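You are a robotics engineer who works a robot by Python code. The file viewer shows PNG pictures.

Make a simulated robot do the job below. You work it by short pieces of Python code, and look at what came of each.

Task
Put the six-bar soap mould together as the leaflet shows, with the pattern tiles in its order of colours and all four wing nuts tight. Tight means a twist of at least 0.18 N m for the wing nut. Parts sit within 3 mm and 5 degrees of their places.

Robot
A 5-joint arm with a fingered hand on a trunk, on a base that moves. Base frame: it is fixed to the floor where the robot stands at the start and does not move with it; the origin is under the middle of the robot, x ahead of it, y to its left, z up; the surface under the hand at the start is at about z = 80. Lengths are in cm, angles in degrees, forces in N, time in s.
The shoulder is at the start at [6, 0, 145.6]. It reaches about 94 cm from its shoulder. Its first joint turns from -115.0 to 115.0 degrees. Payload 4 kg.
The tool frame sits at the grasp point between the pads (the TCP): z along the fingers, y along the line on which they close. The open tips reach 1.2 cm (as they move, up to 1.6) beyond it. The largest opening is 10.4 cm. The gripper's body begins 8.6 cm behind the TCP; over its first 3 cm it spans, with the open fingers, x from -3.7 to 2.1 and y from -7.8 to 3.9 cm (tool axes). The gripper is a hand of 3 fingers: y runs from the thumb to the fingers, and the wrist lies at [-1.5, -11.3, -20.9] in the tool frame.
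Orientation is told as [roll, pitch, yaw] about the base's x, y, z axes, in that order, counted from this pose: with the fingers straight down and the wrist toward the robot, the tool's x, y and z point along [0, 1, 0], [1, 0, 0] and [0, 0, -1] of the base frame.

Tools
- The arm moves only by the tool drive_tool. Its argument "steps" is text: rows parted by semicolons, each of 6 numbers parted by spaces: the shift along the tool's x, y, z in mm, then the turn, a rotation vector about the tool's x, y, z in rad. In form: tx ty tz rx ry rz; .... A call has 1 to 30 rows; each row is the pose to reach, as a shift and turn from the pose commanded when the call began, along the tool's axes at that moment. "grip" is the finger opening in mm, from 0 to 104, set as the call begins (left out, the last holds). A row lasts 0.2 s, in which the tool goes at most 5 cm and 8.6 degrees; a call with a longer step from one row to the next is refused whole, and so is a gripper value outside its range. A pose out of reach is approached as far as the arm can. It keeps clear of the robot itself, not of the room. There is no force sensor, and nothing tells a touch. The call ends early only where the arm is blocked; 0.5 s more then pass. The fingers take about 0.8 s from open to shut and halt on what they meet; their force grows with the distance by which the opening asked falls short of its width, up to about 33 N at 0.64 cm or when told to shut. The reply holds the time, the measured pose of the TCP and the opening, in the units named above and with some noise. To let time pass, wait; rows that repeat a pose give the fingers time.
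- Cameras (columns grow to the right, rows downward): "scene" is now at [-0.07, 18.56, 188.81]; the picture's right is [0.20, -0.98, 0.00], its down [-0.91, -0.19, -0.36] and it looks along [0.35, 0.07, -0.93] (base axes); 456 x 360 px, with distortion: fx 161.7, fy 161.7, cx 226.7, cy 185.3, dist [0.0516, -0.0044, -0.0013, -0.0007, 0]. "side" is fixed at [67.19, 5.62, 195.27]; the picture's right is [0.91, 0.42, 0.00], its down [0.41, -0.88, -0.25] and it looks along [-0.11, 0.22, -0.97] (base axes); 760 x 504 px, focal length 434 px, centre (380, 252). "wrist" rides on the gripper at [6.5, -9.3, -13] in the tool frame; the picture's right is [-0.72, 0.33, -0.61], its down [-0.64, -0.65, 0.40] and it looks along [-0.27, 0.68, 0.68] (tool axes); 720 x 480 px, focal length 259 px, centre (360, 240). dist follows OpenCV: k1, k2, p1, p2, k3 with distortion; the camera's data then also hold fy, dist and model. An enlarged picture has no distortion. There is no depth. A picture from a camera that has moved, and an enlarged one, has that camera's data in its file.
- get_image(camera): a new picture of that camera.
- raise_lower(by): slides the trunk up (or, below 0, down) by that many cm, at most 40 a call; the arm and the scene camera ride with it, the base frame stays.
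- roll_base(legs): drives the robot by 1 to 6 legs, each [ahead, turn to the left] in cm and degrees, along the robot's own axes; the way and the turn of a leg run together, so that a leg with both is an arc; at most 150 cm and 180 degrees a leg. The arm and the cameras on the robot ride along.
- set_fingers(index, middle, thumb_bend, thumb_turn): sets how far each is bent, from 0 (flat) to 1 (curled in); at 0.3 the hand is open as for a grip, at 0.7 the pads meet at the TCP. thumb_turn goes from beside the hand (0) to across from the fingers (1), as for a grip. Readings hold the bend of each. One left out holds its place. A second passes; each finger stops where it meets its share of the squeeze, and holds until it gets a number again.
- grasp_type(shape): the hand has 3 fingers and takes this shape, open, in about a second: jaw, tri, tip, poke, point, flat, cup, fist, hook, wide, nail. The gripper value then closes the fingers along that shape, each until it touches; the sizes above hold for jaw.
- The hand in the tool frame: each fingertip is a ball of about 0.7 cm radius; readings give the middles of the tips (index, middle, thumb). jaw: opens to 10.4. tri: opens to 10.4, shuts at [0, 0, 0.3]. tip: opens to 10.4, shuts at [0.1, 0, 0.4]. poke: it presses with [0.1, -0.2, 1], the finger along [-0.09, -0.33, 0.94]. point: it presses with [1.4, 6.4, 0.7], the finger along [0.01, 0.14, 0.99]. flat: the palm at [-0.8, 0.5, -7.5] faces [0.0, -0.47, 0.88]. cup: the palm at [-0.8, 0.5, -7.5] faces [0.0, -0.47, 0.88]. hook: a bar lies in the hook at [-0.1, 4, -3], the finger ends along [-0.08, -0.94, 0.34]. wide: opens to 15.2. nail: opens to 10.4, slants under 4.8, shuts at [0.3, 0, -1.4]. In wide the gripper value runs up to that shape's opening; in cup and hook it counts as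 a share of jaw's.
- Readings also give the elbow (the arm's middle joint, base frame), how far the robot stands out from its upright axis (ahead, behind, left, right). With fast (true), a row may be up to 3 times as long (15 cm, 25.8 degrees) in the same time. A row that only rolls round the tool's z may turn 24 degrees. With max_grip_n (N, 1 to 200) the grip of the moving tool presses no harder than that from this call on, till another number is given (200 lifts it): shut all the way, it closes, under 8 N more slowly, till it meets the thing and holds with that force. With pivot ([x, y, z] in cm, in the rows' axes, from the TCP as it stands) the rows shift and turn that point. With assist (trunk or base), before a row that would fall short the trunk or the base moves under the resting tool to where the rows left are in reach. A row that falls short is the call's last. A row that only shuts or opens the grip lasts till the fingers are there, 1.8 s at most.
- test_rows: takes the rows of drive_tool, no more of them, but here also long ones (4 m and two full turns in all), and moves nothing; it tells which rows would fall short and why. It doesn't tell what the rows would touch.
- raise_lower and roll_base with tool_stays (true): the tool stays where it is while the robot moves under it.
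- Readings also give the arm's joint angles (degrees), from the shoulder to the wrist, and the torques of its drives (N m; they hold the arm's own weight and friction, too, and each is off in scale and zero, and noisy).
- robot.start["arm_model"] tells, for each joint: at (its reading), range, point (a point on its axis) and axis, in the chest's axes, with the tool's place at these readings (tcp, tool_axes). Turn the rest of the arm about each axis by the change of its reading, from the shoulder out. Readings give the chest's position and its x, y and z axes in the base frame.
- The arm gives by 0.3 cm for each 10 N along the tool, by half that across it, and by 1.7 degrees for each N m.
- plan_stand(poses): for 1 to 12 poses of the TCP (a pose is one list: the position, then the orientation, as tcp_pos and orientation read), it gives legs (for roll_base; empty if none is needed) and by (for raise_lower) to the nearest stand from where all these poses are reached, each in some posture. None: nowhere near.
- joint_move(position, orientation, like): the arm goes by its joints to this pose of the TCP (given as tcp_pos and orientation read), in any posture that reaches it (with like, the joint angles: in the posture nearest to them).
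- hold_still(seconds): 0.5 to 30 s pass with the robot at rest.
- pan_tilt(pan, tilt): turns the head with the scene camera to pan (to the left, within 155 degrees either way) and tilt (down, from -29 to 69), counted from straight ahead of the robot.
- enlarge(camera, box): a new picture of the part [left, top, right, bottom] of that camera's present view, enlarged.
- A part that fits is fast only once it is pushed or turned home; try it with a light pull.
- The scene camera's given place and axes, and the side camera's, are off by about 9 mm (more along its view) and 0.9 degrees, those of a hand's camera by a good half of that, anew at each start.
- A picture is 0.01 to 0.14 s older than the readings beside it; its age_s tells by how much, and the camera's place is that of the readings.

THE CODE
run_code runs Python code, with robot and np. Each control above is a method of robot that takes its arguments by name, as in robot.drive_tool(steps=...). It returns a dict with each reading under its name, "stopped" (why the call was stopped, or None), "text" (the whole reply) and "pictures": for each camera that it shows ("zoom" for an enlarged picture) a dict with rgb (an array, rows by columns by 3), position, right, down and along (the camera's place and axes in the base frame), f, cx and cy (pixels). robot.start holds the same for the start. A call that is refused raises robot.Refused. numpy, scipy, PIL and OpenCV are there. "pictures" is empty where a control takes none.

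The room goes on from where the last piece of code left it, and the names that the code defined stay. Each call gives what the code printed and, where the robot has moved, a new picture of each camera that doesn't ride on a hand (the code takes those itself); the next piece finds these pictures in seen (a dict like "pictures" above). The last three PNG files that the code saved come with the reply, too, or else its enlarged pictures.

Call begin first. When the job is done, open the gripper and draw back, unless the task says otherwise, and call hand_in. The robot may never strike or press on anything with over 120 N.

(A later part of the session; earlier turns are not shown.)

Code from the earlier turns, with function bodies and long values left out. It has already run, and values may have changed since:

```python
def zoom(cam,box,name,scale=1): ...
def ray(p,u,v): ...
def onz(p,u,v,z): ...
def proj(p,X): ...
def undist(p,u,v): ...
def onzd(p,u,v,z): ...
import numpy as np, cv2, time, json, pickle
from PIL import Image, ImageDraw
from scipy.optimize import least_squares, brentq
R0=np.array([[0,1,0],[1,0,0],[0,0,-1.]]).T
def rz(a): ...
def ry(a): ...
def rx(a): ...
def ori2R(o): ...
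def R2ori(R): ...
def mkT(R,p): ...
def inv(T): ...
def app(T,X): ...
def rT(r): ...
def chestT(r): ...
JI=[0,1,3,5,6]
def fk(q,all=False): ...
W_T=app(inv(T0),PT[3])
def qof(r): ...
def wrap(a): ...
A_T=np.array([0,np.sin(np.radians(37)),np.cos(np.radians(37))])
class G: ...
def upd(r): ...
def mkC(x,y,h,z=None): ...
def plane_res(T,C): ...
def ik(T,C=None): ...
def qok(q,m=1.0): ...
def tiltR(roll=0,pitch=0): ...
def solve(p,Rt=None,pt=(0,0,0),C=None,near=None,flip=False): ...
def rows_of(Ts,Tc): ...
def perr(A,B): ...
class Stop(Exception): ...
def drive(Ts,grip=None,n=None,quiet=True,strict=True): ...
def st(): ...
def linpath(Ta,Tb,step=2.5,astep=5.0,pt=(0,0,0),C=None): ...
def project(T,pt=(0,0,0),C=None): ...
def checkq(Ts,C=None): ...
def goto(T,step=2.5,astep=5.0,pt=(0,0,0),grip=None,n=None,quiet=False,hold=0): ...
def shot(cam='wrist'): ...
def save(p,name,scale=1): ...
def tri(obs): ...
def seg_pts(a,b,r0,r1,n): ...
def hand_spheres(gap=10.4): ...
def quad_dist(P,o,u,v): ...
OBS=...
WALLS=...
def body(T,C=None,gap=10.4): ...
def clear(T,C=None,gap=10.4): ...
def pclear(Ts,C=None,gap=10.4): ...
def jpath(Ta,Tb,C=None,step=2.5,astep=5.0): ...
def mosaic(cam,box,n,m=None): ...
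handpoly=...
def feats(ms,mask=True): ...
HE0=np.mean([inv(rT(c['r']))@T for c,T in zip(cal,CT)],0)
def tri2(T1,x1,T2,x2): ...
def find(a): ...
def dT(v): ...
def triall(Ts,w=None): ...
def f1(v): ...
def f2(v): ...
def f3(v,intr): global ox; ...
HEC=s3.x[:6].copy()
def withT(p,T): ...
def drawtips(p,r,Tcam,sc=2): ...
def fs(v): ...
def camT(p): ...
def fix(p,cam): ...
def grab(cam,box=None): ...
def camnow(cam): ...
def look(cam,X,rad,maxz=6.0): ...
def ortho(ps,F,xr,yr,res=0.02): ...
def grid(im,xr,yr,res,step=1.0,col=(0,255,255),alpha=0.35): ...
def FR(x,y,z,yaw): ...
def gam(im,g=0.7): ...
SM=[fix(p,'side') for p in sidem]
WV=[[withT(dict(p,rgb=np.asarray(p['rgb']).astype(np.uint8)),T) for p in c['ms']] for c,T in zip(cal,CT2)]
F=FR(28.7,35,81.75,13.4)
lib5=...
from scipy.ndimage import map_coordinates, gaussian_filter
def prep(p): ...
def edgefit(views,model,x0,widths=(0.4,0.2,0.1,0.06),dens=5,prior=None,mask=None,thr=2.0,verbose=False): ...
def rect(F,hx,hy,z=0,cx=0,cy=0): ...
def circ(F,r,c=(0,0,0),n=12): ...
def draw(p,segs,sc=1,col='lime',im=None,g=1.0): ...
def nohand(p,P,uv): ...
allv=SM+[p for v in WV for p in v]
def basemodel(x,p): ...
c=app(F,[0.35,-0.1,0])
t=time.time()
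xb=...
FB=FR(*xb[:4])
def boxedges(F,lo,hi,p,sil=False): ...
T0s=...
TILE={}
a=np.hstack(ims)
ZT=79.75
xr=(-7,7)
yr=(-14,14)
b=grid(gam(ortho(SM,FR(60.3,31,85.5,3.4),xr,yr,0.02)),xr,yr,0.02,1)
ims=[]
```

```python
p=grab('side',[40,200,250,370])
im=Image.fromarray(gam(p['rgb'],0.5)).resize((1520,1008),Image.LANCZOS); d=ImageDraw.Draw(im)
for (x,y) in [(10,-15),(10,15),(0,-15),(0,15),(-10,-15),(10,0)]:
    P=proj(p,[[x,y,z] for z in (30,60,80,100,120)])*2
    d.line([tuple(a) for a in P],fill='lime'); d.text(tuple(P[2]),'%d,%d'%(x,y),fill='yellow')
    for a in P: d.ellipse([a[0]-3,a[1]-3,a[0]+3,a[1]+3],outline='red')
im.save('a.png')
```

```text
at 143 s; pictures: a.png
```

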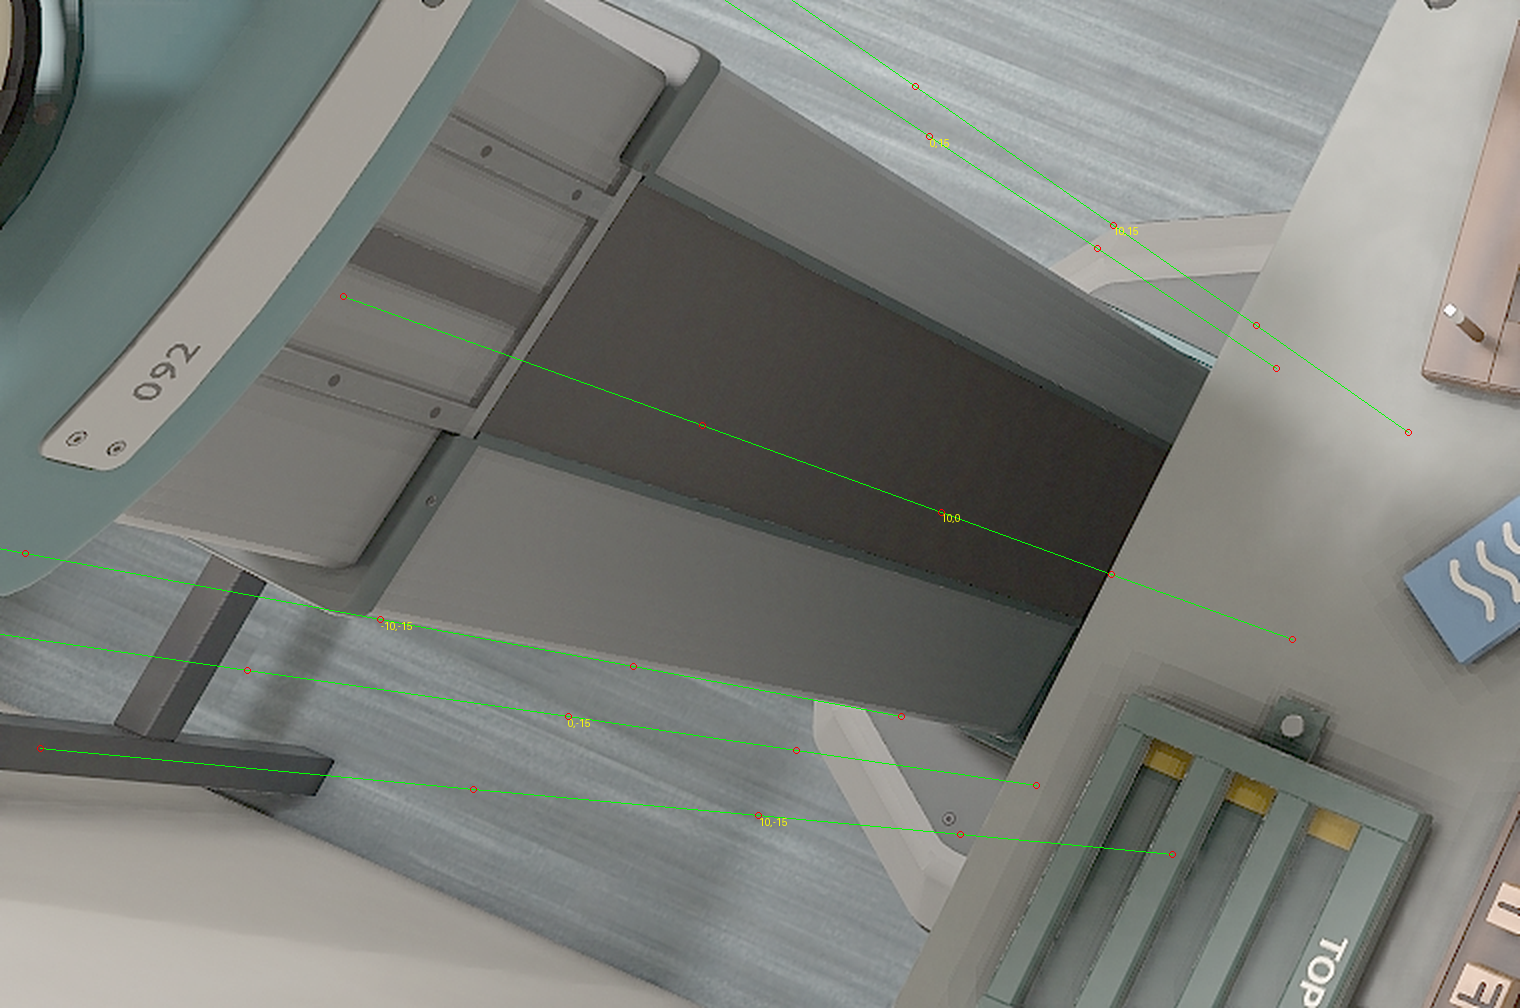

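```python
OBS['leaf']=([42.3,42.0,80],[39.8,84.2,80],[57.9,43.0,106.6])
T=solve([48,8,115],tiltR(-90,0)); Ts=jpath(G.Tc,T); print(ik(T),len(Ts),pclear(Ts),T[:3,:3])
t=robot.test_rows(steps=rows_of(Ts[1::2][:29]+[T],G.Tc)); print(t['text'])
```

```text
[ -15.49   78.09  132.64 -120.73  -89.99] 27 {'leaf': 15.4, 'proof': 24.1, 'back': 28.6, 'left': 52.9, 'right': 30.6, 'z': 98.9} [[-0.    0.37  0.93]
 [ 0.    0.93 -0.37]
 [-1.    0.   -0.  ]]
would fall short: row 13, 14 (row 13: joint 4 at its end (1 is at the shoulder); short by 1.3 cm and 4.0 degrees; the last pose is in reach with the trunk moved by -10.0 cm; with assist the robot looks for a place from which the rows are in reach)
fingertips at the last pose, as now bent (base frame): [[50.4, 13.3, 114.4], [50.5, 13.4, 116.1], [46.0, 2.5, 115.0]]
at 145 s; pictures: scene, side
```

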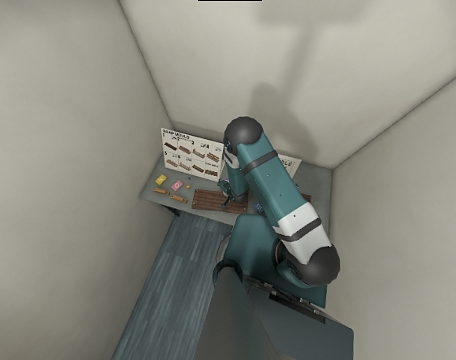

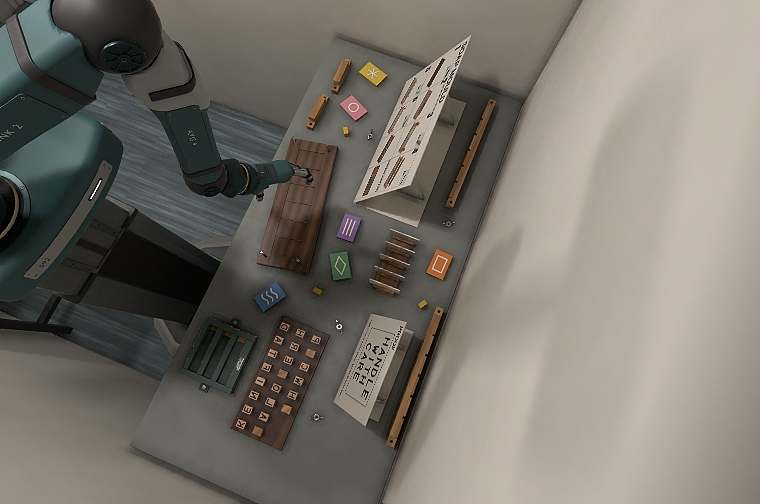

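```python
T=solve([59,10,113],tiltR(-90,0)); Ts=jpath(G.Tc,T); print(ik(T),len(Ts),pclear(Ts))
checkq(Ts); drive(Ts,quiet=False)
ims=[]
for sh,g in [('jaw',20),('jaw',75),('tip',75),('tip',15),('nail',15),('poke',None)]:
    upd(robot.grasp_type(shape=sh))
    if g is not None: drive([G.Tc]*2,grip=g)
    upd(robot.hold_still(seconds=0.8))
    p=look('side',app(G.T,[0,-2,-7]),14)
    # frame: x' = -z tool, y' = -y tool
    F=G.T@mkT(np.array([[0,0,-1],[0,-1,0],[-1,0,0]]).T,[0,0,0])
    xr=(-3,16); yr=(-9,12)
    im=grid(gam(ortho(p,F,xr,yr,0.04)),xr,yr,0.04,2)
    for t in G.r['fingertips']:
        cv2.circle(im,(int((yr[1]+t[1])/0.04),int((xr[1]+t[2])/0.04)),int(0.7/0.04),(255,0,0),1)
    ims.append(im); print(sh,G.r['fingertips'])
save(np.vstack([np.hstack(ims[:3]),np.hstack(ims[3:])]),'a.png')
upd(robot.grasp_type(shape='tip'));
```

```text
[ -14.42   76.25  115.52 -101.77  -89.99] 27 {'leaf': 12.0, 'proof': 17.2, 'back': 17.5, 'left': 52.6, 'right': 30.6, 'z': 98.8}
tcp [ 59.04   9.96 113.03] ori [-89.9   0.   67.5] err [ 0.04 -0.04  0.03] [0.04 0.09 0.08] gap 9.59 q [ -14.5   76.3  115.3 -101.7  -89.8] cz 145.54
jaw [[0.57, 1.65, 0.41], [-1.06, 1.72, 0.33], [0.01, -1.8, 0.24]]
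jaw [[0.58, 4.35, 0.4], [-1.08, 4.35, 0.33], [0.08, -4.53, 0.33]]
tip [[0.02, 4.44, 0.45], [-0.89, -0.45, -4.78], [0.09, -4.59, 0.22]]
tip [[0.06, 1.42, 0.45], [-0.83, -0.37, -4.73], [0.04, -1.43, 0.33]]
nail [[0.32, 1.44, -1.35], [-0.88, -0.42, -4.78], [0.25, -1.52, -1.44]]
poke [[0.04, 0.06, 0.31], [-0.89, -0.46, -4.61], [0.61, -0.33, -4.1]]
at 175 s; pictures: scene, side, a.png
```

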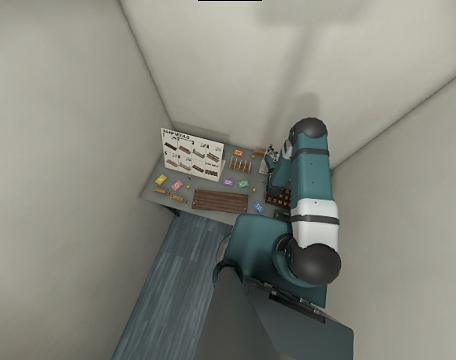

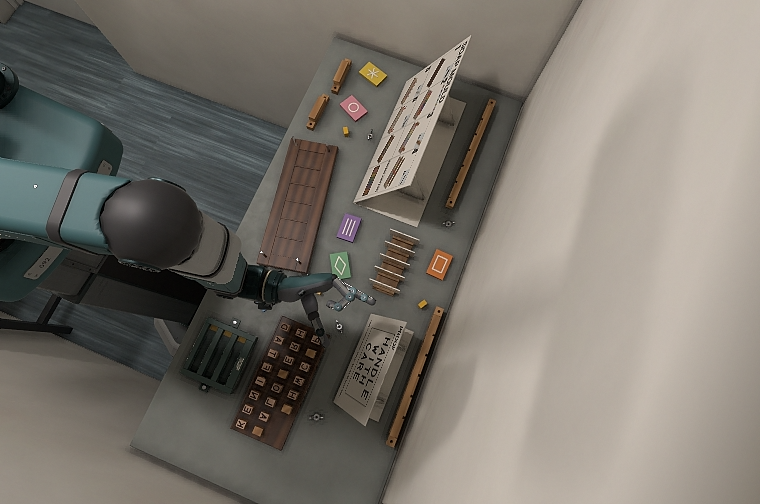

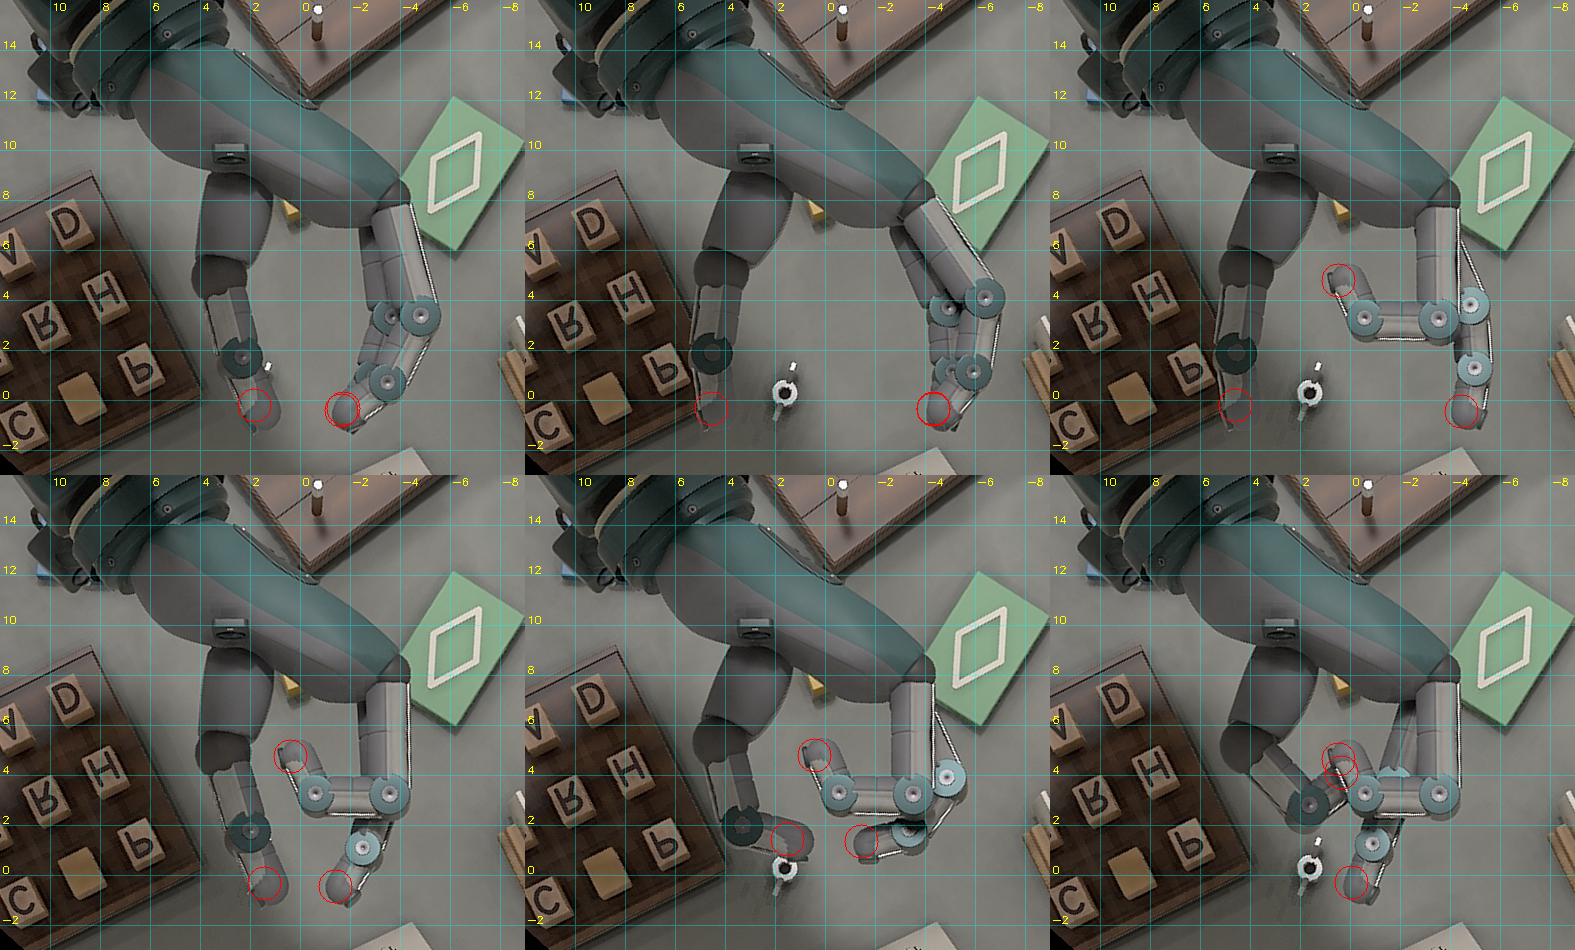

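```python
lib6=r'''
PTIP=np.array([0,0,0.35])
def pinch(p,c,pt=PTIP,C=None,pitch=0,phi0=0):
    """closing line at yaw c, lean about it solved so the pose is reachable"""
    C=G.C if C is None else C; p=np.asarray(p,float); pt=np.asarray(pt,float)
    def mk(f):
        R=rz(c)@rx(f)@ry(pitch)@R0; return mkT(R,p-R@pt)
    f=phi0
    for i in range(40):
        e=plane_res(mk(f),C); de=(plane_res(mk(f+0.01),C)-e)/0.01; s=np.clip(-e/de,-10,10); f+=s
        if abs(s)<1e-5: break
    if abs(s)>1e-3 or abs(f)>85: raise Stop('no lean reaches it')
    G.phi=f
    return mk(f)
def shift(T,d,pt=PTIP):
    T2=T.copy(); T2[:3,3]+=np.asarray(d,float); return project(T2,pt)
def wait(s=0.5): return upd(robot.hold_still(seconds=s))
def settle(T,pt=PTIP,tol=0.03,it=6,axes=(1,1,1),verbose=False):
    """correct the command until the measured tool point is where T has it"""
    for i in range(it):
        e=(app(T,pt)-app(G.T,pt))*axes
        if verbose: print('  e',e)
        if np.abs(e).max()<tol: break
        p=app(G.Tc,pt)+e*0.8; R=T[:3,:3]
        Tn=project(mkT(R,p-R@np.asarray(pt,float)),pt)
        drive([Tn]*3)
    return e
# finer hand model (tool frame), from the profile pictures
def hand_spheres(gap=10.4):
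    h=gap/2+0.7
    S=seg_pts(W_T,W_T+A_T*8,5.8,4.4,3)+seg_pts([-1.0,-4.5,-12],[-0.6,2.8,-8.3],3.2,2.0,5)
    S+=[(np.array([6.5,-9.3,-13.]),2.2),(np.array([4.5,-9.5,-15.]),2.5)]
    pip=np.interp(h,[0.7,1.7,4.4,5.9],[4.2,4.8,6.4,7.0]); dip=np.interp(h,[0.7,1.7,4.4,5.9],[2.7,3.5,5.9,7.0])
    for x,dy in ((-1.1,0),(0.6,-1.0)):
        S+=seg_pts([x,3.4,-7.6],[x,pip+dy,-3.6],1.0,1.0,4)+seg_pts([x,pip+dy,-3.6],[x,dip+dy,-0.9],0.95,0.9,3)+seg_pts([x,dip+dy,-0.9],[x,h,0.35],0.85,0.72,3)
    ip=np.interp(h,[0.7,1.7,4.5,5.9],[1.4,2.3,4.5,5.6])
    S+=seg_pts([0,-2.6,-9],[0,-ip*0.4-2.4,-5],2.0,1.2,3)+seg_pts([0,-ip*0.4-2.4,-5],[0,-ip,-1.8],1.2,1.0,3)+seg_pts([0,-ip,-1.8],[0,-h,0.3],1.0,0.72,3)
    return np.array([s[0] for s in S]),np.array([s[1] for s in S])
def box_dist(P,F,lo,hi):
    Q=app(inv(F),P); d=np.maximum(np.maximum(np.array(lo)-Q,Q-np.array(hi)),0); return np.linalg.norm(d,axis=1)
BOX={}
def clear(T,C=None,gap=10.4):
    P,R=body(T,C,gap); out={}
    for k,qd in OBS.items(): out[k]=round(float(np.min(quad_dist(P,*qd)-R)),1)
    for k,(o,n) in WALLS.items(): out[k]=round(float(np.min((P-o)@np.array(n)-R)),1)
    for k,b in BOX.items(): out[k]=round(float(np.min(box_dist(P,*b)-R)),1)
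    out['table']=round(float(np.min(P[:,2]-R))-ZT,1)
    return out
def near(Ts,C=None,gap=10.4,lim=4):
    return {k:v for k,v in pclear(Ts,C,gap).items() if v<lim}
'''
exec(lib6)
STUD={'NL':(-4.7,16.8),'FL':(4.7,16.8),'NR':(-4.7,-16.8),'FR':(4.7,-16.8)}
def setboxes():
    BOX['base']=(FB,[-6.85,-18.9,-2],[6.85,18.9,0])
    for k,(x,y) in STUD.items(): BOX['stud'+k]=(FB,[x-.3,y-.3,0],[x+.3,y+.3,5.3])
setboxes()
BOX['rack']=(FR(60.35,31,ZT,3.8),[-4.3,-9,0],[4.3,9,6.5])
BOX['endA']=(FR(21.9,75.8,ZT,94.5),[-5.7,-1,0],[5.7,1,3.6]); BOX['endB']=(FR(21.1,62.1,ZT,92),[-5.7,-1,0],[5.7,1,3.6])
BOX['type']=(FR(46,-9,ZT,3.4),[-6.5,-16,0],[6.5,16,3.5]); BOX['chase']=(FR(29,-9,ZT,3.4),[-7,-12,0],[7,12,4])
for k,(u,v) in dict(y1=(346,130),y2=(317,290.5),y3=(422.5,304)).items():
    X=onz(camnow('side'),u,v,ZT+1.5); print(k,X); BOX[k]=(FR(X[0],X[1],ZT,0),[-1.2,-1.2,0],[1.2,1.2,1.8])
NUT={1:(37.8,62.7),2:(69.3,47.8),3:(54.6,9.4),4:(59.6,-13)}
for k,(x,y) in NUT.items(): BOX['nut%d'%k]=(FR(x,y,ZT,0),[-1.6,-1.6,0],[1.6,1.6,1.7])
g=TILE['green']
T=pinch([g[0],g[1],92],g[3]-90); print(G.phi,ik(T))
Ts=jpath(G.Tc,T); print(near(Ts,lim=10)); checkq(Ts); drive(Ts,grip=70,quiet=False)
settle(T,verbose=True,it=8,tol=0.02)
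T2=pinch([g[0],g[1],ZT+0.9],g[3]-90); print(near([T2],gap=7))
for c in (45,55,65,75):
    print(c,near([pinch([g[0],g[1],ZT+0.9],c)],gap=4.8),G.phi)
```

```text
y1 [30.78 60.93 81.25]
y2 [45.04 15.37 81.25]
y3 [71.81 24.22 81.25]
-4.676276471043953 [-28.99  78.11 103.55 -38.92  -7.73]
{'studFR': 6.2, 'rack': 6.0}
tcp [47.48 24.14 92.23] ori [-4.9  0.  35.4] err [-0.01 -0.02 -0.12] [-0.18 -0.13  0.24] gap 7.32 q [-29.   78.4 103.3 -39.   -8. ] cz 145.54
  e [0.01 0.02 0.12]
  e [0.11 0.1  0.07]
  e [-0.05 -0.17 -0.06]
  e [-0.04 -0.17 -0.06]
  e [-0.09  0.11  0.13]
  e [ 0.09  0.07 -0.05]
  e [ 0.01 -0.09 -0.04]
  e [-0.1   0.05  0.07]
{'base': 3.5, 'rack': 2.2, 'table': 0.1}
45 {'rack': 3.6, 'table': 0.1} -11.726202478303628
55 {'studFR': 3.9, 'table': -0.0} -19.707725046903704
65 {'studNR': 2.9, 'studFR': 2.8, 'table': -0.1} -29.425657048608173
75 {'base': 2.1, 'studNR': 0.8, 'studFR': 0.6, 'y2': 3.7, 'table': -0.2} -42.86172176187945
at 185 s; pictures: scene, side
```

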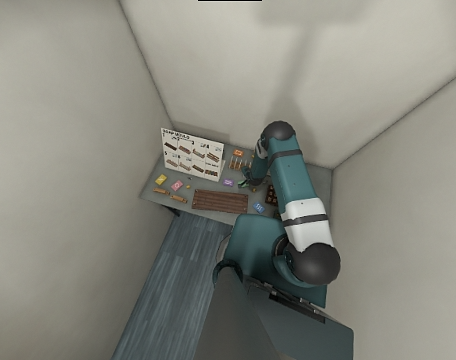

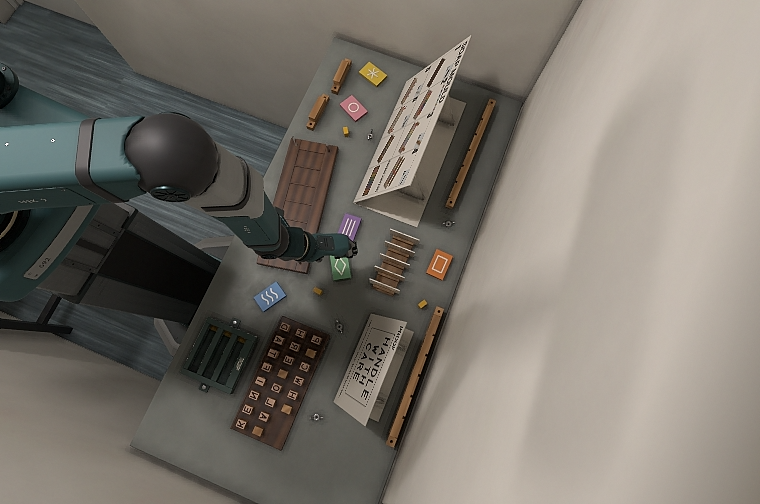

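```python
def log(tag=''):
    dp,dr=perr(G.Tc,G.T); print(tag,'t',G.r['time_s'],'meas',G.T[:3,3],'err',dp,dr,'dq',G.q-ik(G.Tc),'tq',np.array(G.r['joint torques'])[JI])
for i in range(4): wait(0.5); log('hold')
for i in range(3): drive([G.Tc]*2); log('same')
Tb=G.Tc.copy()
for ax in (1,0):
  for k in list(range(1,7))+list(range(5,-1,-1)):
    d=np.zeros(3); d[ax]=0.05*k
    drive([shift(Tb,d)]*2); log('ax%d %.2f'%(ax,0.05*k))
```

```text
hold t 185.8 meas [47.47 24.07 92.44] err [ 0.06 -0.03 -0.04] [-0.04 -0.15 -0.04] dq [ 0.06  0.24 -0.23  0.05 -0.06] tq [ -2.02 -13.52  -1.48  -0.45   0.06]
hold t 186.3 meas [47.47 24.07 92.44] err [ 0.06 -0.03 -0.04] [-0.04 -0.15 -0.04] dq [ 0.06  0.24 -0.23  0.05 -0.06] tq [ -1.26 -13.63  -1.8   -0.35   0.07]
hold t 186.8 meas [47.47 24.07 92.44] err [ 0.06 -0.03 -0.04] [-0.04 -0.15 -0.04] dq [ 0.06  0.24 -0.23  0.05 -0.06] tq [ -1.68 -13.71  -1.92  -0.47   0.13]
hold t 187.3 meas [47.47 24.07 92.44] err [ 0.06 -0.03 -0.04] [-0.04 -0.15 -0.04] dq [ 0.06  0.24 -0.23  0.05 -0.06] tq [ -1.73 -13.98  -1.56  -0.46   0.05]
same t 187.8 meas [47.47 24.07 92.44] err [ 0.06 -0.03 -0.04] [-0.04 -0.15 -0.04] dq [ 0.06  0.24 -0.23  0.05 -0.06] tq [ -1.6  -13.51  -1.74  -0.45   0.12]
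same t 188.3 meas [47.47 24.07 92.44] err [ 0.06 -0.03 -0.04] [-0.04 -0.15 -0.04] dq [ 0.06  0.24 -0.23  0.05 -0.06] tq [ -1.18 -13.41  -1.46  -0.46   0.16]
same t 188.8 meas [47.47 24.07 92.44] err [ 0.06 -0.03 -0.04] [-0.04 -0.15 -0.04] dq [ 0.06  0.24 -0.23  0.05 -0.06] tq [ -1.82 -13.68  -1.52  -0.44   0.08]
ax1 0.05 t 189.3 meas [47.29 24.2  92.42] err [-0.12  0.05 -0.06] [-0.02 -0.01  0.02] dq [ 0.01  0.23 -0.27 -0.    0.03] tq [ -1.45 -13.54  -1.74  -0.38   0.2 ]
ax1 0.10 t 189.8 meas [47.29 24.2  92.42] err [-0.12 -0.   -0.06] [-0.02 -0.01 -0.03] dq [ 0.07  0.23 -0.24 -0.03  0.02] tq [ -1.46 -13.62  -1.16  -0.42   0.04]
ax1 0.15 t 190.3 meas [47.45 24.25 92.52] err [ 0.04 -0.    0.04] [ 0.14  0.1  -0.18] dq [ 0.02  0.13 -0.1  -0.07  0.12] tq [ -1.52 -14.05  -1.77  -0.39   0.03]
ax1 0.20 t 191.0 meas [47.57 24.33 92.43] err [ 0.16  0.03 -0.05] [ 0.14  0.1  -0.24] dq [ 0.07  0.23 -0.16 -0.01  0.13] tq [ -1.86 -14.35  -1.66  -0.41   0.12]
ax1 0.25 t 191.7 meas [47.43 24.48 92.49] err [0.02 0.13 0.01] [-0.02 -0.01  0.11] dq [ 0.03  0.22 -0.21 -0.05  0.02] tq [ -1.1  -13.41  -1.65  -0.5    0.14]
ax1 0.30 t 192.2 meas [47.43 24.47 92.48] err [ 0.02  0.07 -0.  ] [-0.02 -0.01  0.06] dq [ 0.09  0.22 -0.16 -0.1   0.02] tq [ -1.36 -13.31  -1.23  -0.43   0.06]
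ax1 0.25 t 192.7 meas [47.33 24.31 92.67] err [-0.08 -0.04  0.19] [-0.02 -0.01  0.1 ] dq [ 0.03  0.13 -0.1   0.04  0.03] tq [ -1.81 -13.63  -1.31  -0.39   0.15]
ax1 0.20 t 193.2 meas [47.45 24.33 92.43] err [ 0.04  0.03 -0.05] [-0.02 -0.01  0.15] dq [-0.02  0.12 -0.15 -0.02 -0.08] tq [ -1.24 -13.31  -1.65  -0.42   0.02]
ax1 0.15 t 193.7 meas [47.45 24.32 92.42] err [ 0.04  0.07 -0.06] [-0.02 -0.01  0.21] dq [-0.07  0.13 -0.19  0.02 -0.08] tq [ -1.55 -13.48  -1.99  -0.38   0.06]
ax1 0.10 t 194.3 meas [47.41 24.22 92.33] err [-0.    0.02 -0.15] [ 0.12 -0.04  0.06] dq [-0.02  0.33 -0.33 -0.04 -0.07] tq [ -1.5  -13.46  -2.2   -0.46   0.12]
ax1 0.05 t 194.8 meas [47.38 24.29 92.38] err [-0.03  0.14 -0.1 ] [ 0.12 -0.04  0.11] dq [-0.08  0.23 -0.18  0.   -0.07] tq [ -1.86 -13.84  -1.35  -0.35   0.15]
ax1 0.00 t 195.3 meas [47.41 24.18 92.39] err [-0.    0.08 -0.09] [ 0.04 -0.1   0.16] dq [-0.03  0.24 -0.22  0.04 -0.16] tq [ -1.45 -13.33  -1.58  -0.45   0.12]
ax0 0.05 t 195.8 meas [47.4  24.19 92.39] err [-0.06  0.09 -0.09] [ 0.04 -0.1   0.19] dq [-0.05  0.23 -0.15 -0.03 -0.17] tq [ -1.15 -13.72  -1.54  -0.37   0.08]
ax0 0.10 t 196.3 meas [47.4  24.19 92.39] err [-0.11  0.09 -0.09] [ 0.04 -0.1   0.22] dq [-0.08  0.22 -0.07 -0.09 -0.18] tq [ -1.39 -13.73  -1.63  -0.5    0.1 ]
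ax0 0.15 t 196.8 meas [47.53 24.19 92.42] err [-0.03  0.09 -0.06] [ 0.04 -0.1   0.25] dq [-0.11  0.22 -0.3   0.04 -0.18] tq [ -1.03 -13.16  -1.84  -0.41   0.09]
ax0 0.20 t 197.3 meas [47.52 24.34 92.38] err [-0.09  0.24 -0.1 ] [ 0.04 -0.1   0.28] dq [-0.06  0.32 -0.23 -0.03 -0.26] tq [ -1.74 -13.23  -1.82  -0.5    0.09]
ax0 0.25 t 197.8 meas [47.52 24.34 92.38] err [-0.14  0.24 -0.1 ] [ 0.04 -0.1   0.32] dq [-0.07  0.31 -0.15 -0.1  -0.28] tq [ -1.68 -13.85  -1.28  -0.4    0.08]
ax0 0.30 t 198.3 meas [47.63 24.09 92.52] err [-0.08 -0.01  0.04] [ 0.04 -0.1   0.33] dq [-0.11  0.11 -0.08 -0.06 -0.26] tq [ -0.9  -14.1   -1.77  -0.42   0.1 ]
ax0 0.25 t 198.8 meas [47.63 24.09 92.52] err [-0.03 -0.01  0.04] [ 0.04 -0.1   0.32] dq [-0.07  0.11 -0.15 -0.   -0.29] tq [ -1.04 -13.74  -1.61  -0.39   0.13]
ax0 0.20 t 199.3 meas [47.67 24.11 92.47] err [ 0.06  0.01 -0.01] [ 0.04 -0.1   0.28] dq [-0.14  0.11 -0.12 -0.03 -0.18] tq [ -1.72 -13.26  -1.36  -0.48   0.1 ]
ax0 0.15 t 199.8 meas [47.67 24.11 92.47] err [ 0.11  0.01 -0.01] [ 0.04 -0.1   0.25] dq [-0.12  0.22 -0.21  0.04 -0.17] tq [ -1.43 -13.58  -1.19  -0.43   0.04]
ax0 0.10 t 200.3 meas [47.46 24.06 92.41] err [-0.05 -0.04 -0.07] [ 0.04 -0.1   0.23] dq [-0.08  0.22 -0.17  0.01 -0.19] tq [ -1.67 -13.03  -1.62  -0.43   0.06]
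ax0 0.05 t 200.8 meas [47.45 24.06 92.4 ] err [-0.01 -0.04 -0.08] [ 0.04 -0.1   0.19] dq [-0.07  0.23 -0.25  0.08 -0.17] tq [ -0.94 -13.34  -1.37  -0.44   0.13]
ax0 0.00 t 201.3 meas [47.37 24.16 92.47] err [-0.04  0.06 -0.01] [ 0.04 -0.1   0.17] dq [-0.02  0.24 -0.12 -0.06 -0.19] tq [ -1.91 -13.06  -1.78  -0.53   0.06]
at 201 s; pictures: scene, side
```

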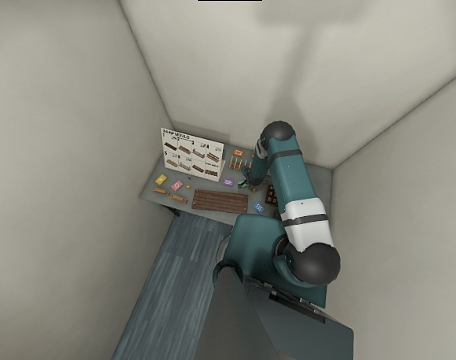

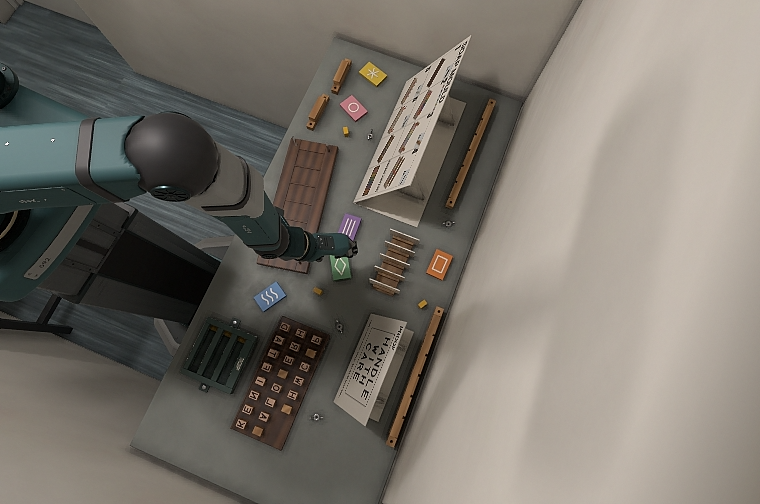

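```python
def tile_edges(F,p,bottom=True):
    c=app(inv(F),p['position']); S=rect(F,3.65,2.4); B=rect(F,3.65,2.4,-0.98)
    if bottom:
        for i,v in enumerate([c[1]<-5,c[0]>6.5,c[1]>5,c[0]<-6.5]):
            if v: S.append(B[i])
    return S
def base_edges(F,pockets=range(6)):
    S=rect(F,6.85,18.875)
    for k in pockets: S+=rect(F,3.794,2.535,0,0,(k-2.5)*5.322)
    return S
def locate(views,segs,widths=(0.25,0.12,0.06),prior=(.15,.15,.15,.2,.2,.2),verbose=False):
    """returns the camera's corrected pose, from known world edges"""
    Tcam=camT(views[0]); Tt=Tcam@inv(HE0@dT(HEC)); Ti=inv(Tt)
    S=np.array(segs)
    def m(x,p): return app(Tt@inv(dT(x))@Ti,S.reshape(-1,3)).reshape(-1,2,3)
    x=edgefit(views,m,np.zeros(6),widths=widths,dens=2,mask=nohand,prior=prior,verbose=verbose)
    return Tt@dT(x)
Tb=G.Tc.copy()
p=grab('wrist'); 
segs=base_edges(FB)+tile_edges(FR(*TILE['purple'][:4]),p)+tile_edges(FR(*TILE['green'][:4]),p)
draw(p,segs,2).save('a.png')
for d in [(0,0,0),(0,.05,0),(0,.1,0),(0,.15,0),(0,.2,0),(0,.15,0),(0,.1,0),(0,.05,0),(0,0,0),(.05,0,0),(.1,0,0),(.15,0,0),(.2,0,0),(.15,0,0),(.1,0,0),(.05,0,0),(0,0,0)]:
    drive([shift(Tb,d)]*3)
    vs=[grab('wrist',b) for b in ([0,140,360,380],[150,240,510,480])]
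    Tv=locate(vs,segs)
    print(d,'vis',Tv[:3,3]-Tb[:3,3],'read',G.T[:3,3]-Tb[:3,3],'rot vis-cmd',perr(G.Tc,Tv)[1])
```

```text
(0, 0, 0) vis [ 0.09  0.13 -0.07] read [-0.05  0.08 -0.02] rot vis-cmd [0.01 0.39 0.24]
(0, 0.05, 0) vis [-0.06  0.1  -0.07] read [-0.19  0.09 -0.05] rot vis-cmd [0.07 0.14 0.18]
(0, 0.1, 0) vis [ 0.12  0.21 -0.02] read [-0.    0.28  0.09] rot vis-cmd [0.02 0.46 0.18]
(0, 0.15, 0) vis [ 0.12  0.24 -0.04] read [-0.    0.31  0.07] rot vis-cmd [0.02 0.46 0.13]
(0, 0.2, 0) vis [ 0.09  0.28 -0.04] read [0.01 0.27 0.02] rot vis-cmd [0.13 0.04 0.04]
(0, 0.15, 0) vis [ 0.07  0.28 -0.04] read [-0.01  0.27  0.02] rot vis-cmd [0.11 0.05 0.07]
(0, 0.1, 0) vis [ 0.2   0.21 -0.08] read [ 0.21  0.13 -0.  ] rot vis-cmd [0.04 0.39 0.15]
(0, 0.05, 0) vis [ 0.16  0.2  -0.07] read [0.21 0.13 0.01] rot vis-cmd [0.07 0.23 0.19]
(0, 0, 0) vis [0.19 0.12 0.02] read [0.11 0.15 0.07] rot vis-cmd [0.02 0.2  0.19]
(0.05, 0, 0) vis [0.21 0.14 0.02] read [0.12 0.16 0.07] rot vis-cmd [0.01 0.27 0.23]
(0.1, 0, 0) vis [ 0.2   0.06 -0.08] read [ 0.21  0.04 -0.16] rot vis-cmd [-0.    0.02  0.2 ]
(0.15, 0, 0) vis [ 0.23  0.06 -0.09] read [ 0.19  0.04 -0.16] rot vis-cmd [-0.01  0.19  0.26]
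(0.2, 0, 0) vis [ 0.28  0.07 -0.1 ] read [ 0.19  0.04 -0.16] rot vis-cmd [-0.07  0.39  0.33]
(0.15, 0, 0) vis [ 0.19  0.05 -0.09] read [ 0.19  0.04 -0.16] rot vis-cmd [0.01 0.02 0.24]
(0.1, 0, 0) vis [ 0.1   0.05 -0.1 ] read [ 0.02  0.02 -0.05] rot vis-cmd [0.01 0.04 0.22]
(0.05, 0, 0) vis [ 0.15  0.07 -0.12] read [ 0.02  0.03 -0.06] rot vis-cmd [-0.    0.24  0.23]
(0, 0, 0) vis [-0.51 -0.06  0.39] read [-0.13  0.12  0.03] rot vis-cmd [ 0.08 -1.27  0.13]
at 214 s; pictures: scene, side, a.png
```

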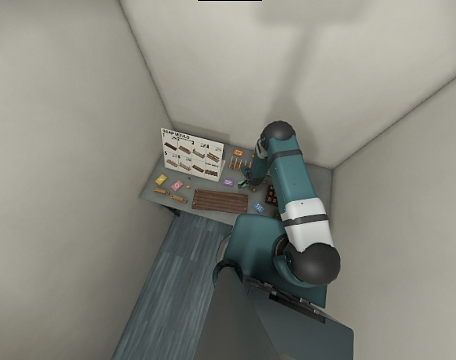

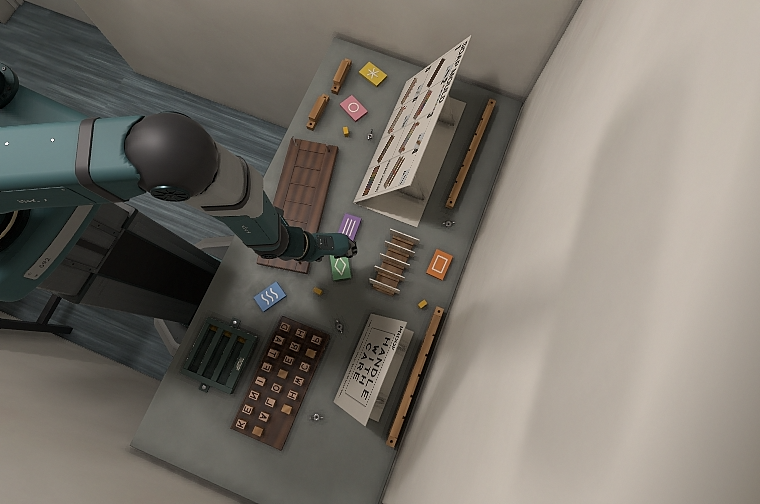

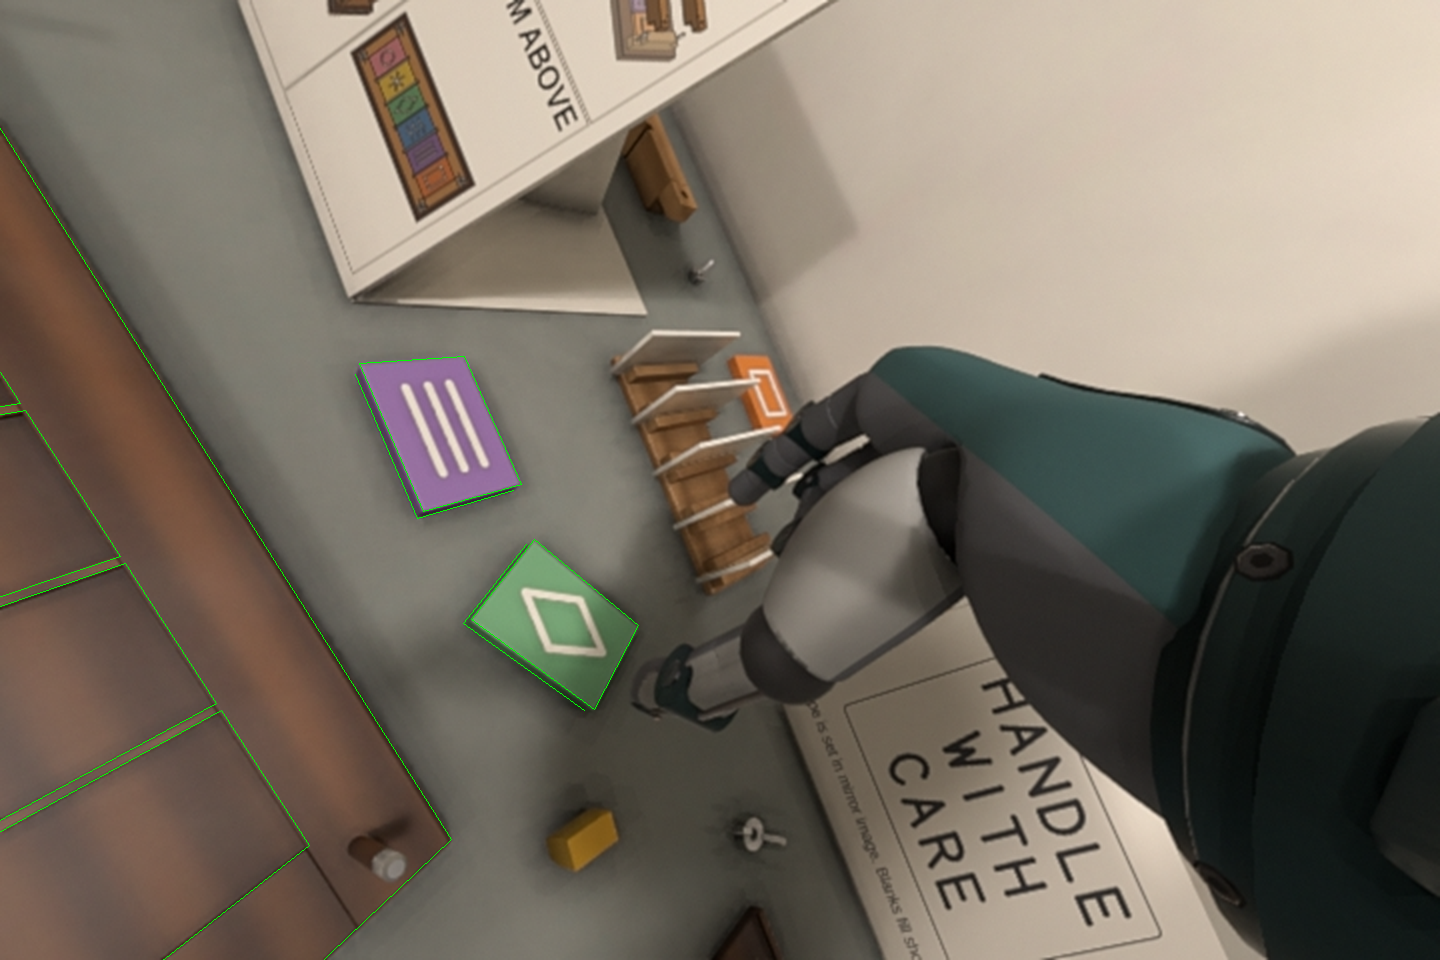

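```python
def log(tag=''):
    dp,dr=perr(G.Tc,G.T); print(tag,'tip',app(G.T,PTIP),'err',dp,dr,'gap',G.r['finger_gap'],'tq',np.array(G.r['joint torques'])[JI],'tips',np.array(G.r['fingertips']).ravel())
g=TILE['green']; c=g[3]-90
goto(pinch([g[0],g[1],ZT+2.0],c),pt=PTIP,step=1.5,grip=64,quiet=True); log('2.0')
for h in (1.4,1.2,1.1,1.0,0.9,0.8,0.7,0.6):
    drive([pinch([g[0],g[1],ZT+h],c)]*3); log(h)
p=look('wrist',app(G.T,PTIP),6); save(p,'a.png',1.5)
p=look('side',app(G.T,PTIP),6); save(p,'b.png',1.2)
```

```text
2.0 tip [47.53 24.12 81.72] err [ 0.02 -0.02 -0.03] [-0.13 -0.21  0.04] gap 6.32 tq [ -1.18 -13.88  -1.84  -0.48   0.08] tips [ 0.    3.91  0.43 -0.91 -0.3  -4.73 -0.05 -3.95  0.28]
1.4 tip [47.57 24.19 80.9 ] err [ 0.06  0.05 -0.25] [-0.13 -0.21  0.04] gap 6.32 tq [ -1.38 -14.21  -1.87  -0.55   0.08] tips [ 0.    3.91  0.43 -0.91 -0.3  -4.73 -0.05 -3.95  0.28]
1.2 tip [47.58 24.19 80.82] err [ 0.07  0.05 -0.13] [-0.13 -0.21  0.04] gap 6.32 tq [ -1.46 -13.66  -1.97  -0.44   0.12] tips [ 0.    3.91  0.43 -0.91 -0.3  -4.73 -0.05 -3.95  0.28]
1.1 tip [47.58 24.2  80.82] err [ 0.07  0.06 -0.03] [-0.13 -0.21  0.04] gap 6.32 tq [ -1.44 -13.33  -2.24  -0.41   0.06] tips [ 0.    3.91  0.43 -0.91 -0.3  -4.73 -0.05 -3.95  0.28]
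1.0 tip [47.63 24.12 80.93] err [ 0.12 -0.02  0.18] [-0.12 -0.21  0.04] gap 6.32 tq [ -1.69 -12.1   -1.44  -0.17   0.16] tips [ 0.    3.91  0.43 -0.91 -0.3  -4.73 -0.05 -3.95  0.28]
0.9 tip [47.6  24.14 80.93] err [ 0.09 -0.    0.28] [ 0.07 -0.32  0.04] gap 6.4 tq [ -0.61 -11.9   -0.96   0.03  -0.07] tips [ 0.    3.91  0.43 -0.91 -0.3  -4.73 -0.05 -3.95  0.28]
0.8 tip [47.63 24.1  80.95] err [ 0.12 -0.04  0.4 ] [ 0.02 -0.23  0.04] gap 5.36 tq [ -1.5  -10.91  -1.14   0.2   -0.01] tips [ 0.05  3.41  0.41 -0.86 -0.31 -5.15  0.03 -3.58  0.32]
0.7 tip [47.66 24.14 80.93] err [0.15 0.   0.48] [-0.04 -0.27  0.04] gap 5.57 tq [ -1.72 -10.08  -1.25   0.26   0.  ] tips [ 0.05  3.45  0.38 -0.98 -0.36 -4.91 -0.01 -3.75  0.3 ]
0.6 tip [47.64 24.15 80.92] err [0.13 0.01 0.57] [-0.04 -0.27  0.04] gap 5.59 tq [-1.85 -9.26 -0.83  0.5   0.  ] tips [ 0.05  3.45  0.38 -0.79 -0.26 -4.92 -0.07 -3.74  0.19]
at 222 s; pictures: scene, side, a.png, b.png
```

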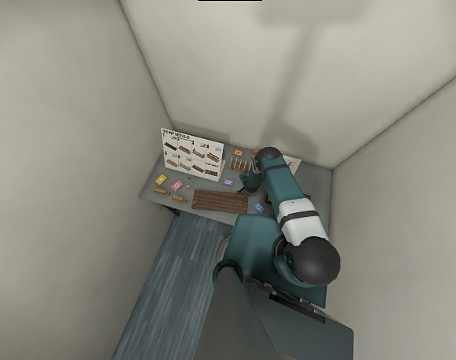

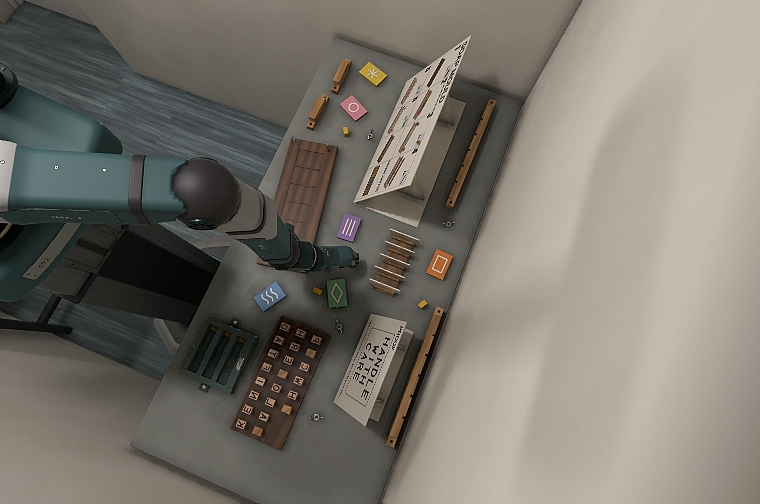

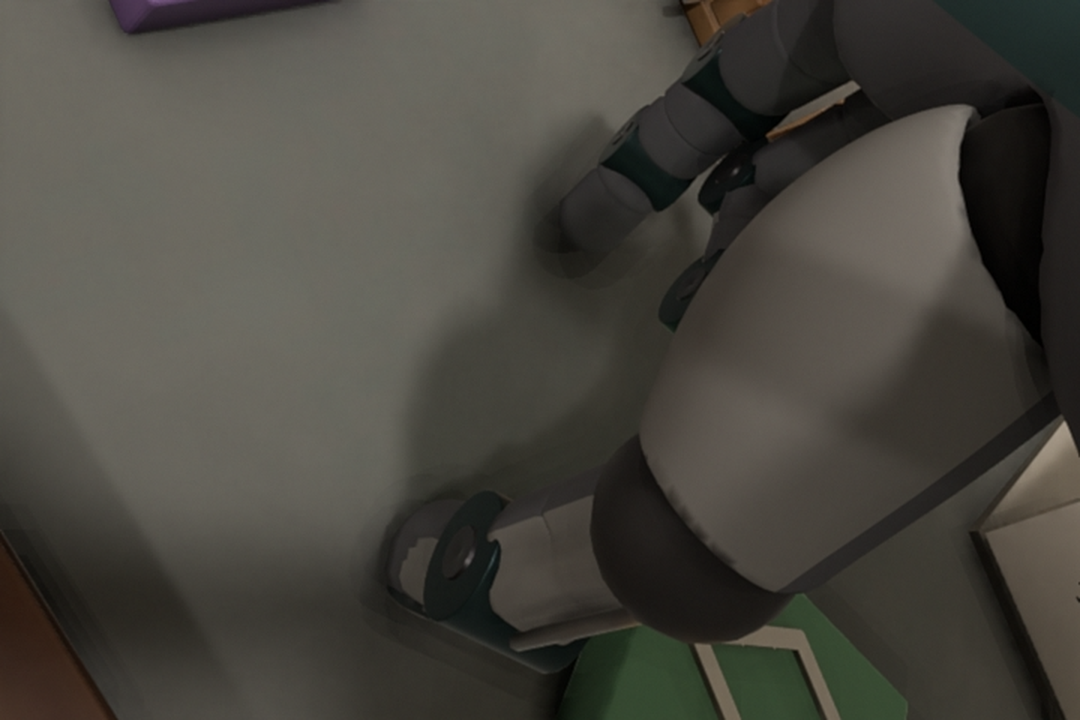

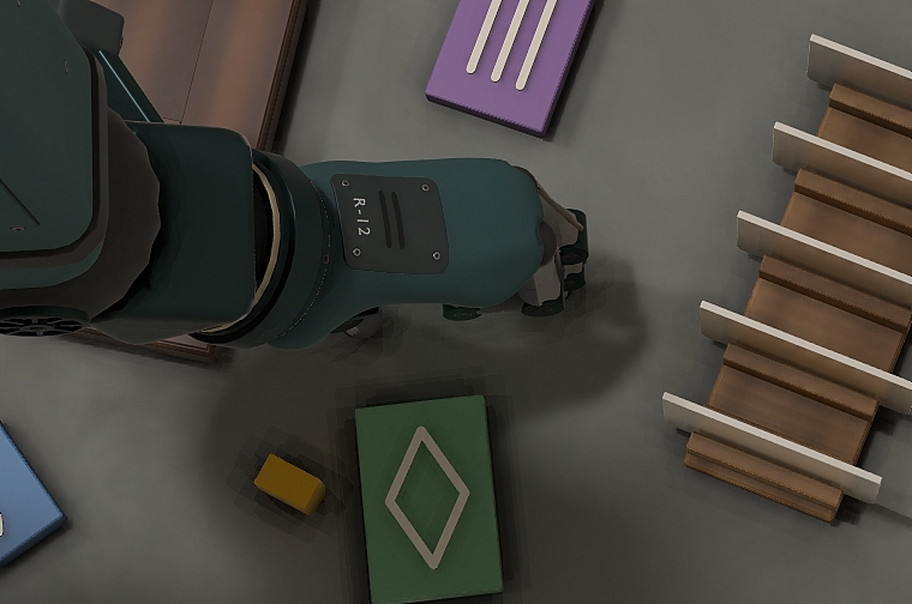

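```python
for h in (1.0,1.4,2.0,4):
    drive([pinch([g[0],g[1],ZT+h],c)]*3); log(h)
goto(pinch([g[0],g[1],ZT+8],c),pt=PTIP); log()
print(G.r['text'])
save(grab('wrist'),'a.png',1.5)
p=look('side',[49,17,80],10); save(p,'b.png',1.2)
```

```text
1.0 tip [47.49 24.12 80.81] err [-0.02 -0.02  0.06] [-0.14  0.03  0.14] gap 6.21 tq [ -1.63 -13.12  -2.16  -0.41   0.06] tips [-0.03  3.94  0.42 -0.87 -0.39 -4.77 -0.01 -4.    0.26]
1.4 tip [47.43 24.27 81.07] err [-0.08  0.13 -0.08] [-0.04  0.1   0.14] gap 6.33 tq [ -1.68 -12.66  -1.73  -0.41   0.04] tips [-0.03  3.94  0.42 -0.89 -0.41 -4.69 -0.01 -4.    0.26]
2.0 tip [47.47 24.16 81.75] err [-0.04  0.02  0.  ] [-0.05  0.09  0.14] gap 6.35 tq [ -1.36 -12.94  -1.71  -0.46   0.  ] tips [-0.03  3.94  0.42 -0.89 -0.41 -4.69 -0.01 -4.    0.26]
4 tip [47.61 24.09 83.58] err [ 0.1  -0.05 -0.17] [-0.04  0.09  0.14] gap 6.35 tq [ -1.17 -12.99  -1.89  -0.42   0.1 ] tips [-0.03  3.94  0.42 -0.89 -0.41 -4.69 -0.01 -4.    0.26]
tcp [47.59 24.21 87.84] ori [-4.7  0.1 35.3] err [ 0.1   0.05 -0.26] [-0.04  0.09  0.14] gap 6.35 q [-29.   85.8  96.  -39.   -7.9] cz 145.61
 tip [47.61 24.19 87.49] err [ 0.1   0.05 -0.26] [-0.04  0.09  0.14] gap 6.35 tq [ -1.68 -13.93  -1.49  -0.41   0.11] tips [-0.03  3.94  0.42 -0.89 -0.41 -4.69 -0.01 -4.    0.26]
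time_s: 226.0
tcp_pos: [47.59, 24.21, 87.84]
orientation: [-4.7, 0.1, 35.3]
finger_gap: 6.35
shape: tip
bend: [0.45, 0.93, 0.45, 1.0]
fingertips: [[-0.03, 3.94, 0.42], [-0.89, -0.41, -4.69], [-0.01, -4.0, 0.26]]
joint angles: [-29.0, 85.8, 0.0, 96.0, 0.0, -39.0, -7.9]
joint torques: [-1.68, -13.93, 1.49, -1.49, 0.13, -0.41, 0.11]
elbow: [35.84, 16.38, 144.45]
joints allow a turn about the tool's z of: [0.0, 0.0]
trunk travel left (down, up): [-96.9, 2.1]
robot x, y, heading: [0.12, 0.01, 0.0]
stands out: [52.3, 28.6, 32.6, 32.6]
chest position: [-0.11, 0.04, 145.61]
chest axes: [[1.0, 0.0, 0.0], [0.0, 1.0, -0.0002], [0.0, 0.0002, 1.0]]
head pan, tilt: [19.9, 67.9]
at 226 s; pictures: scene, side, a.png, b.png
```

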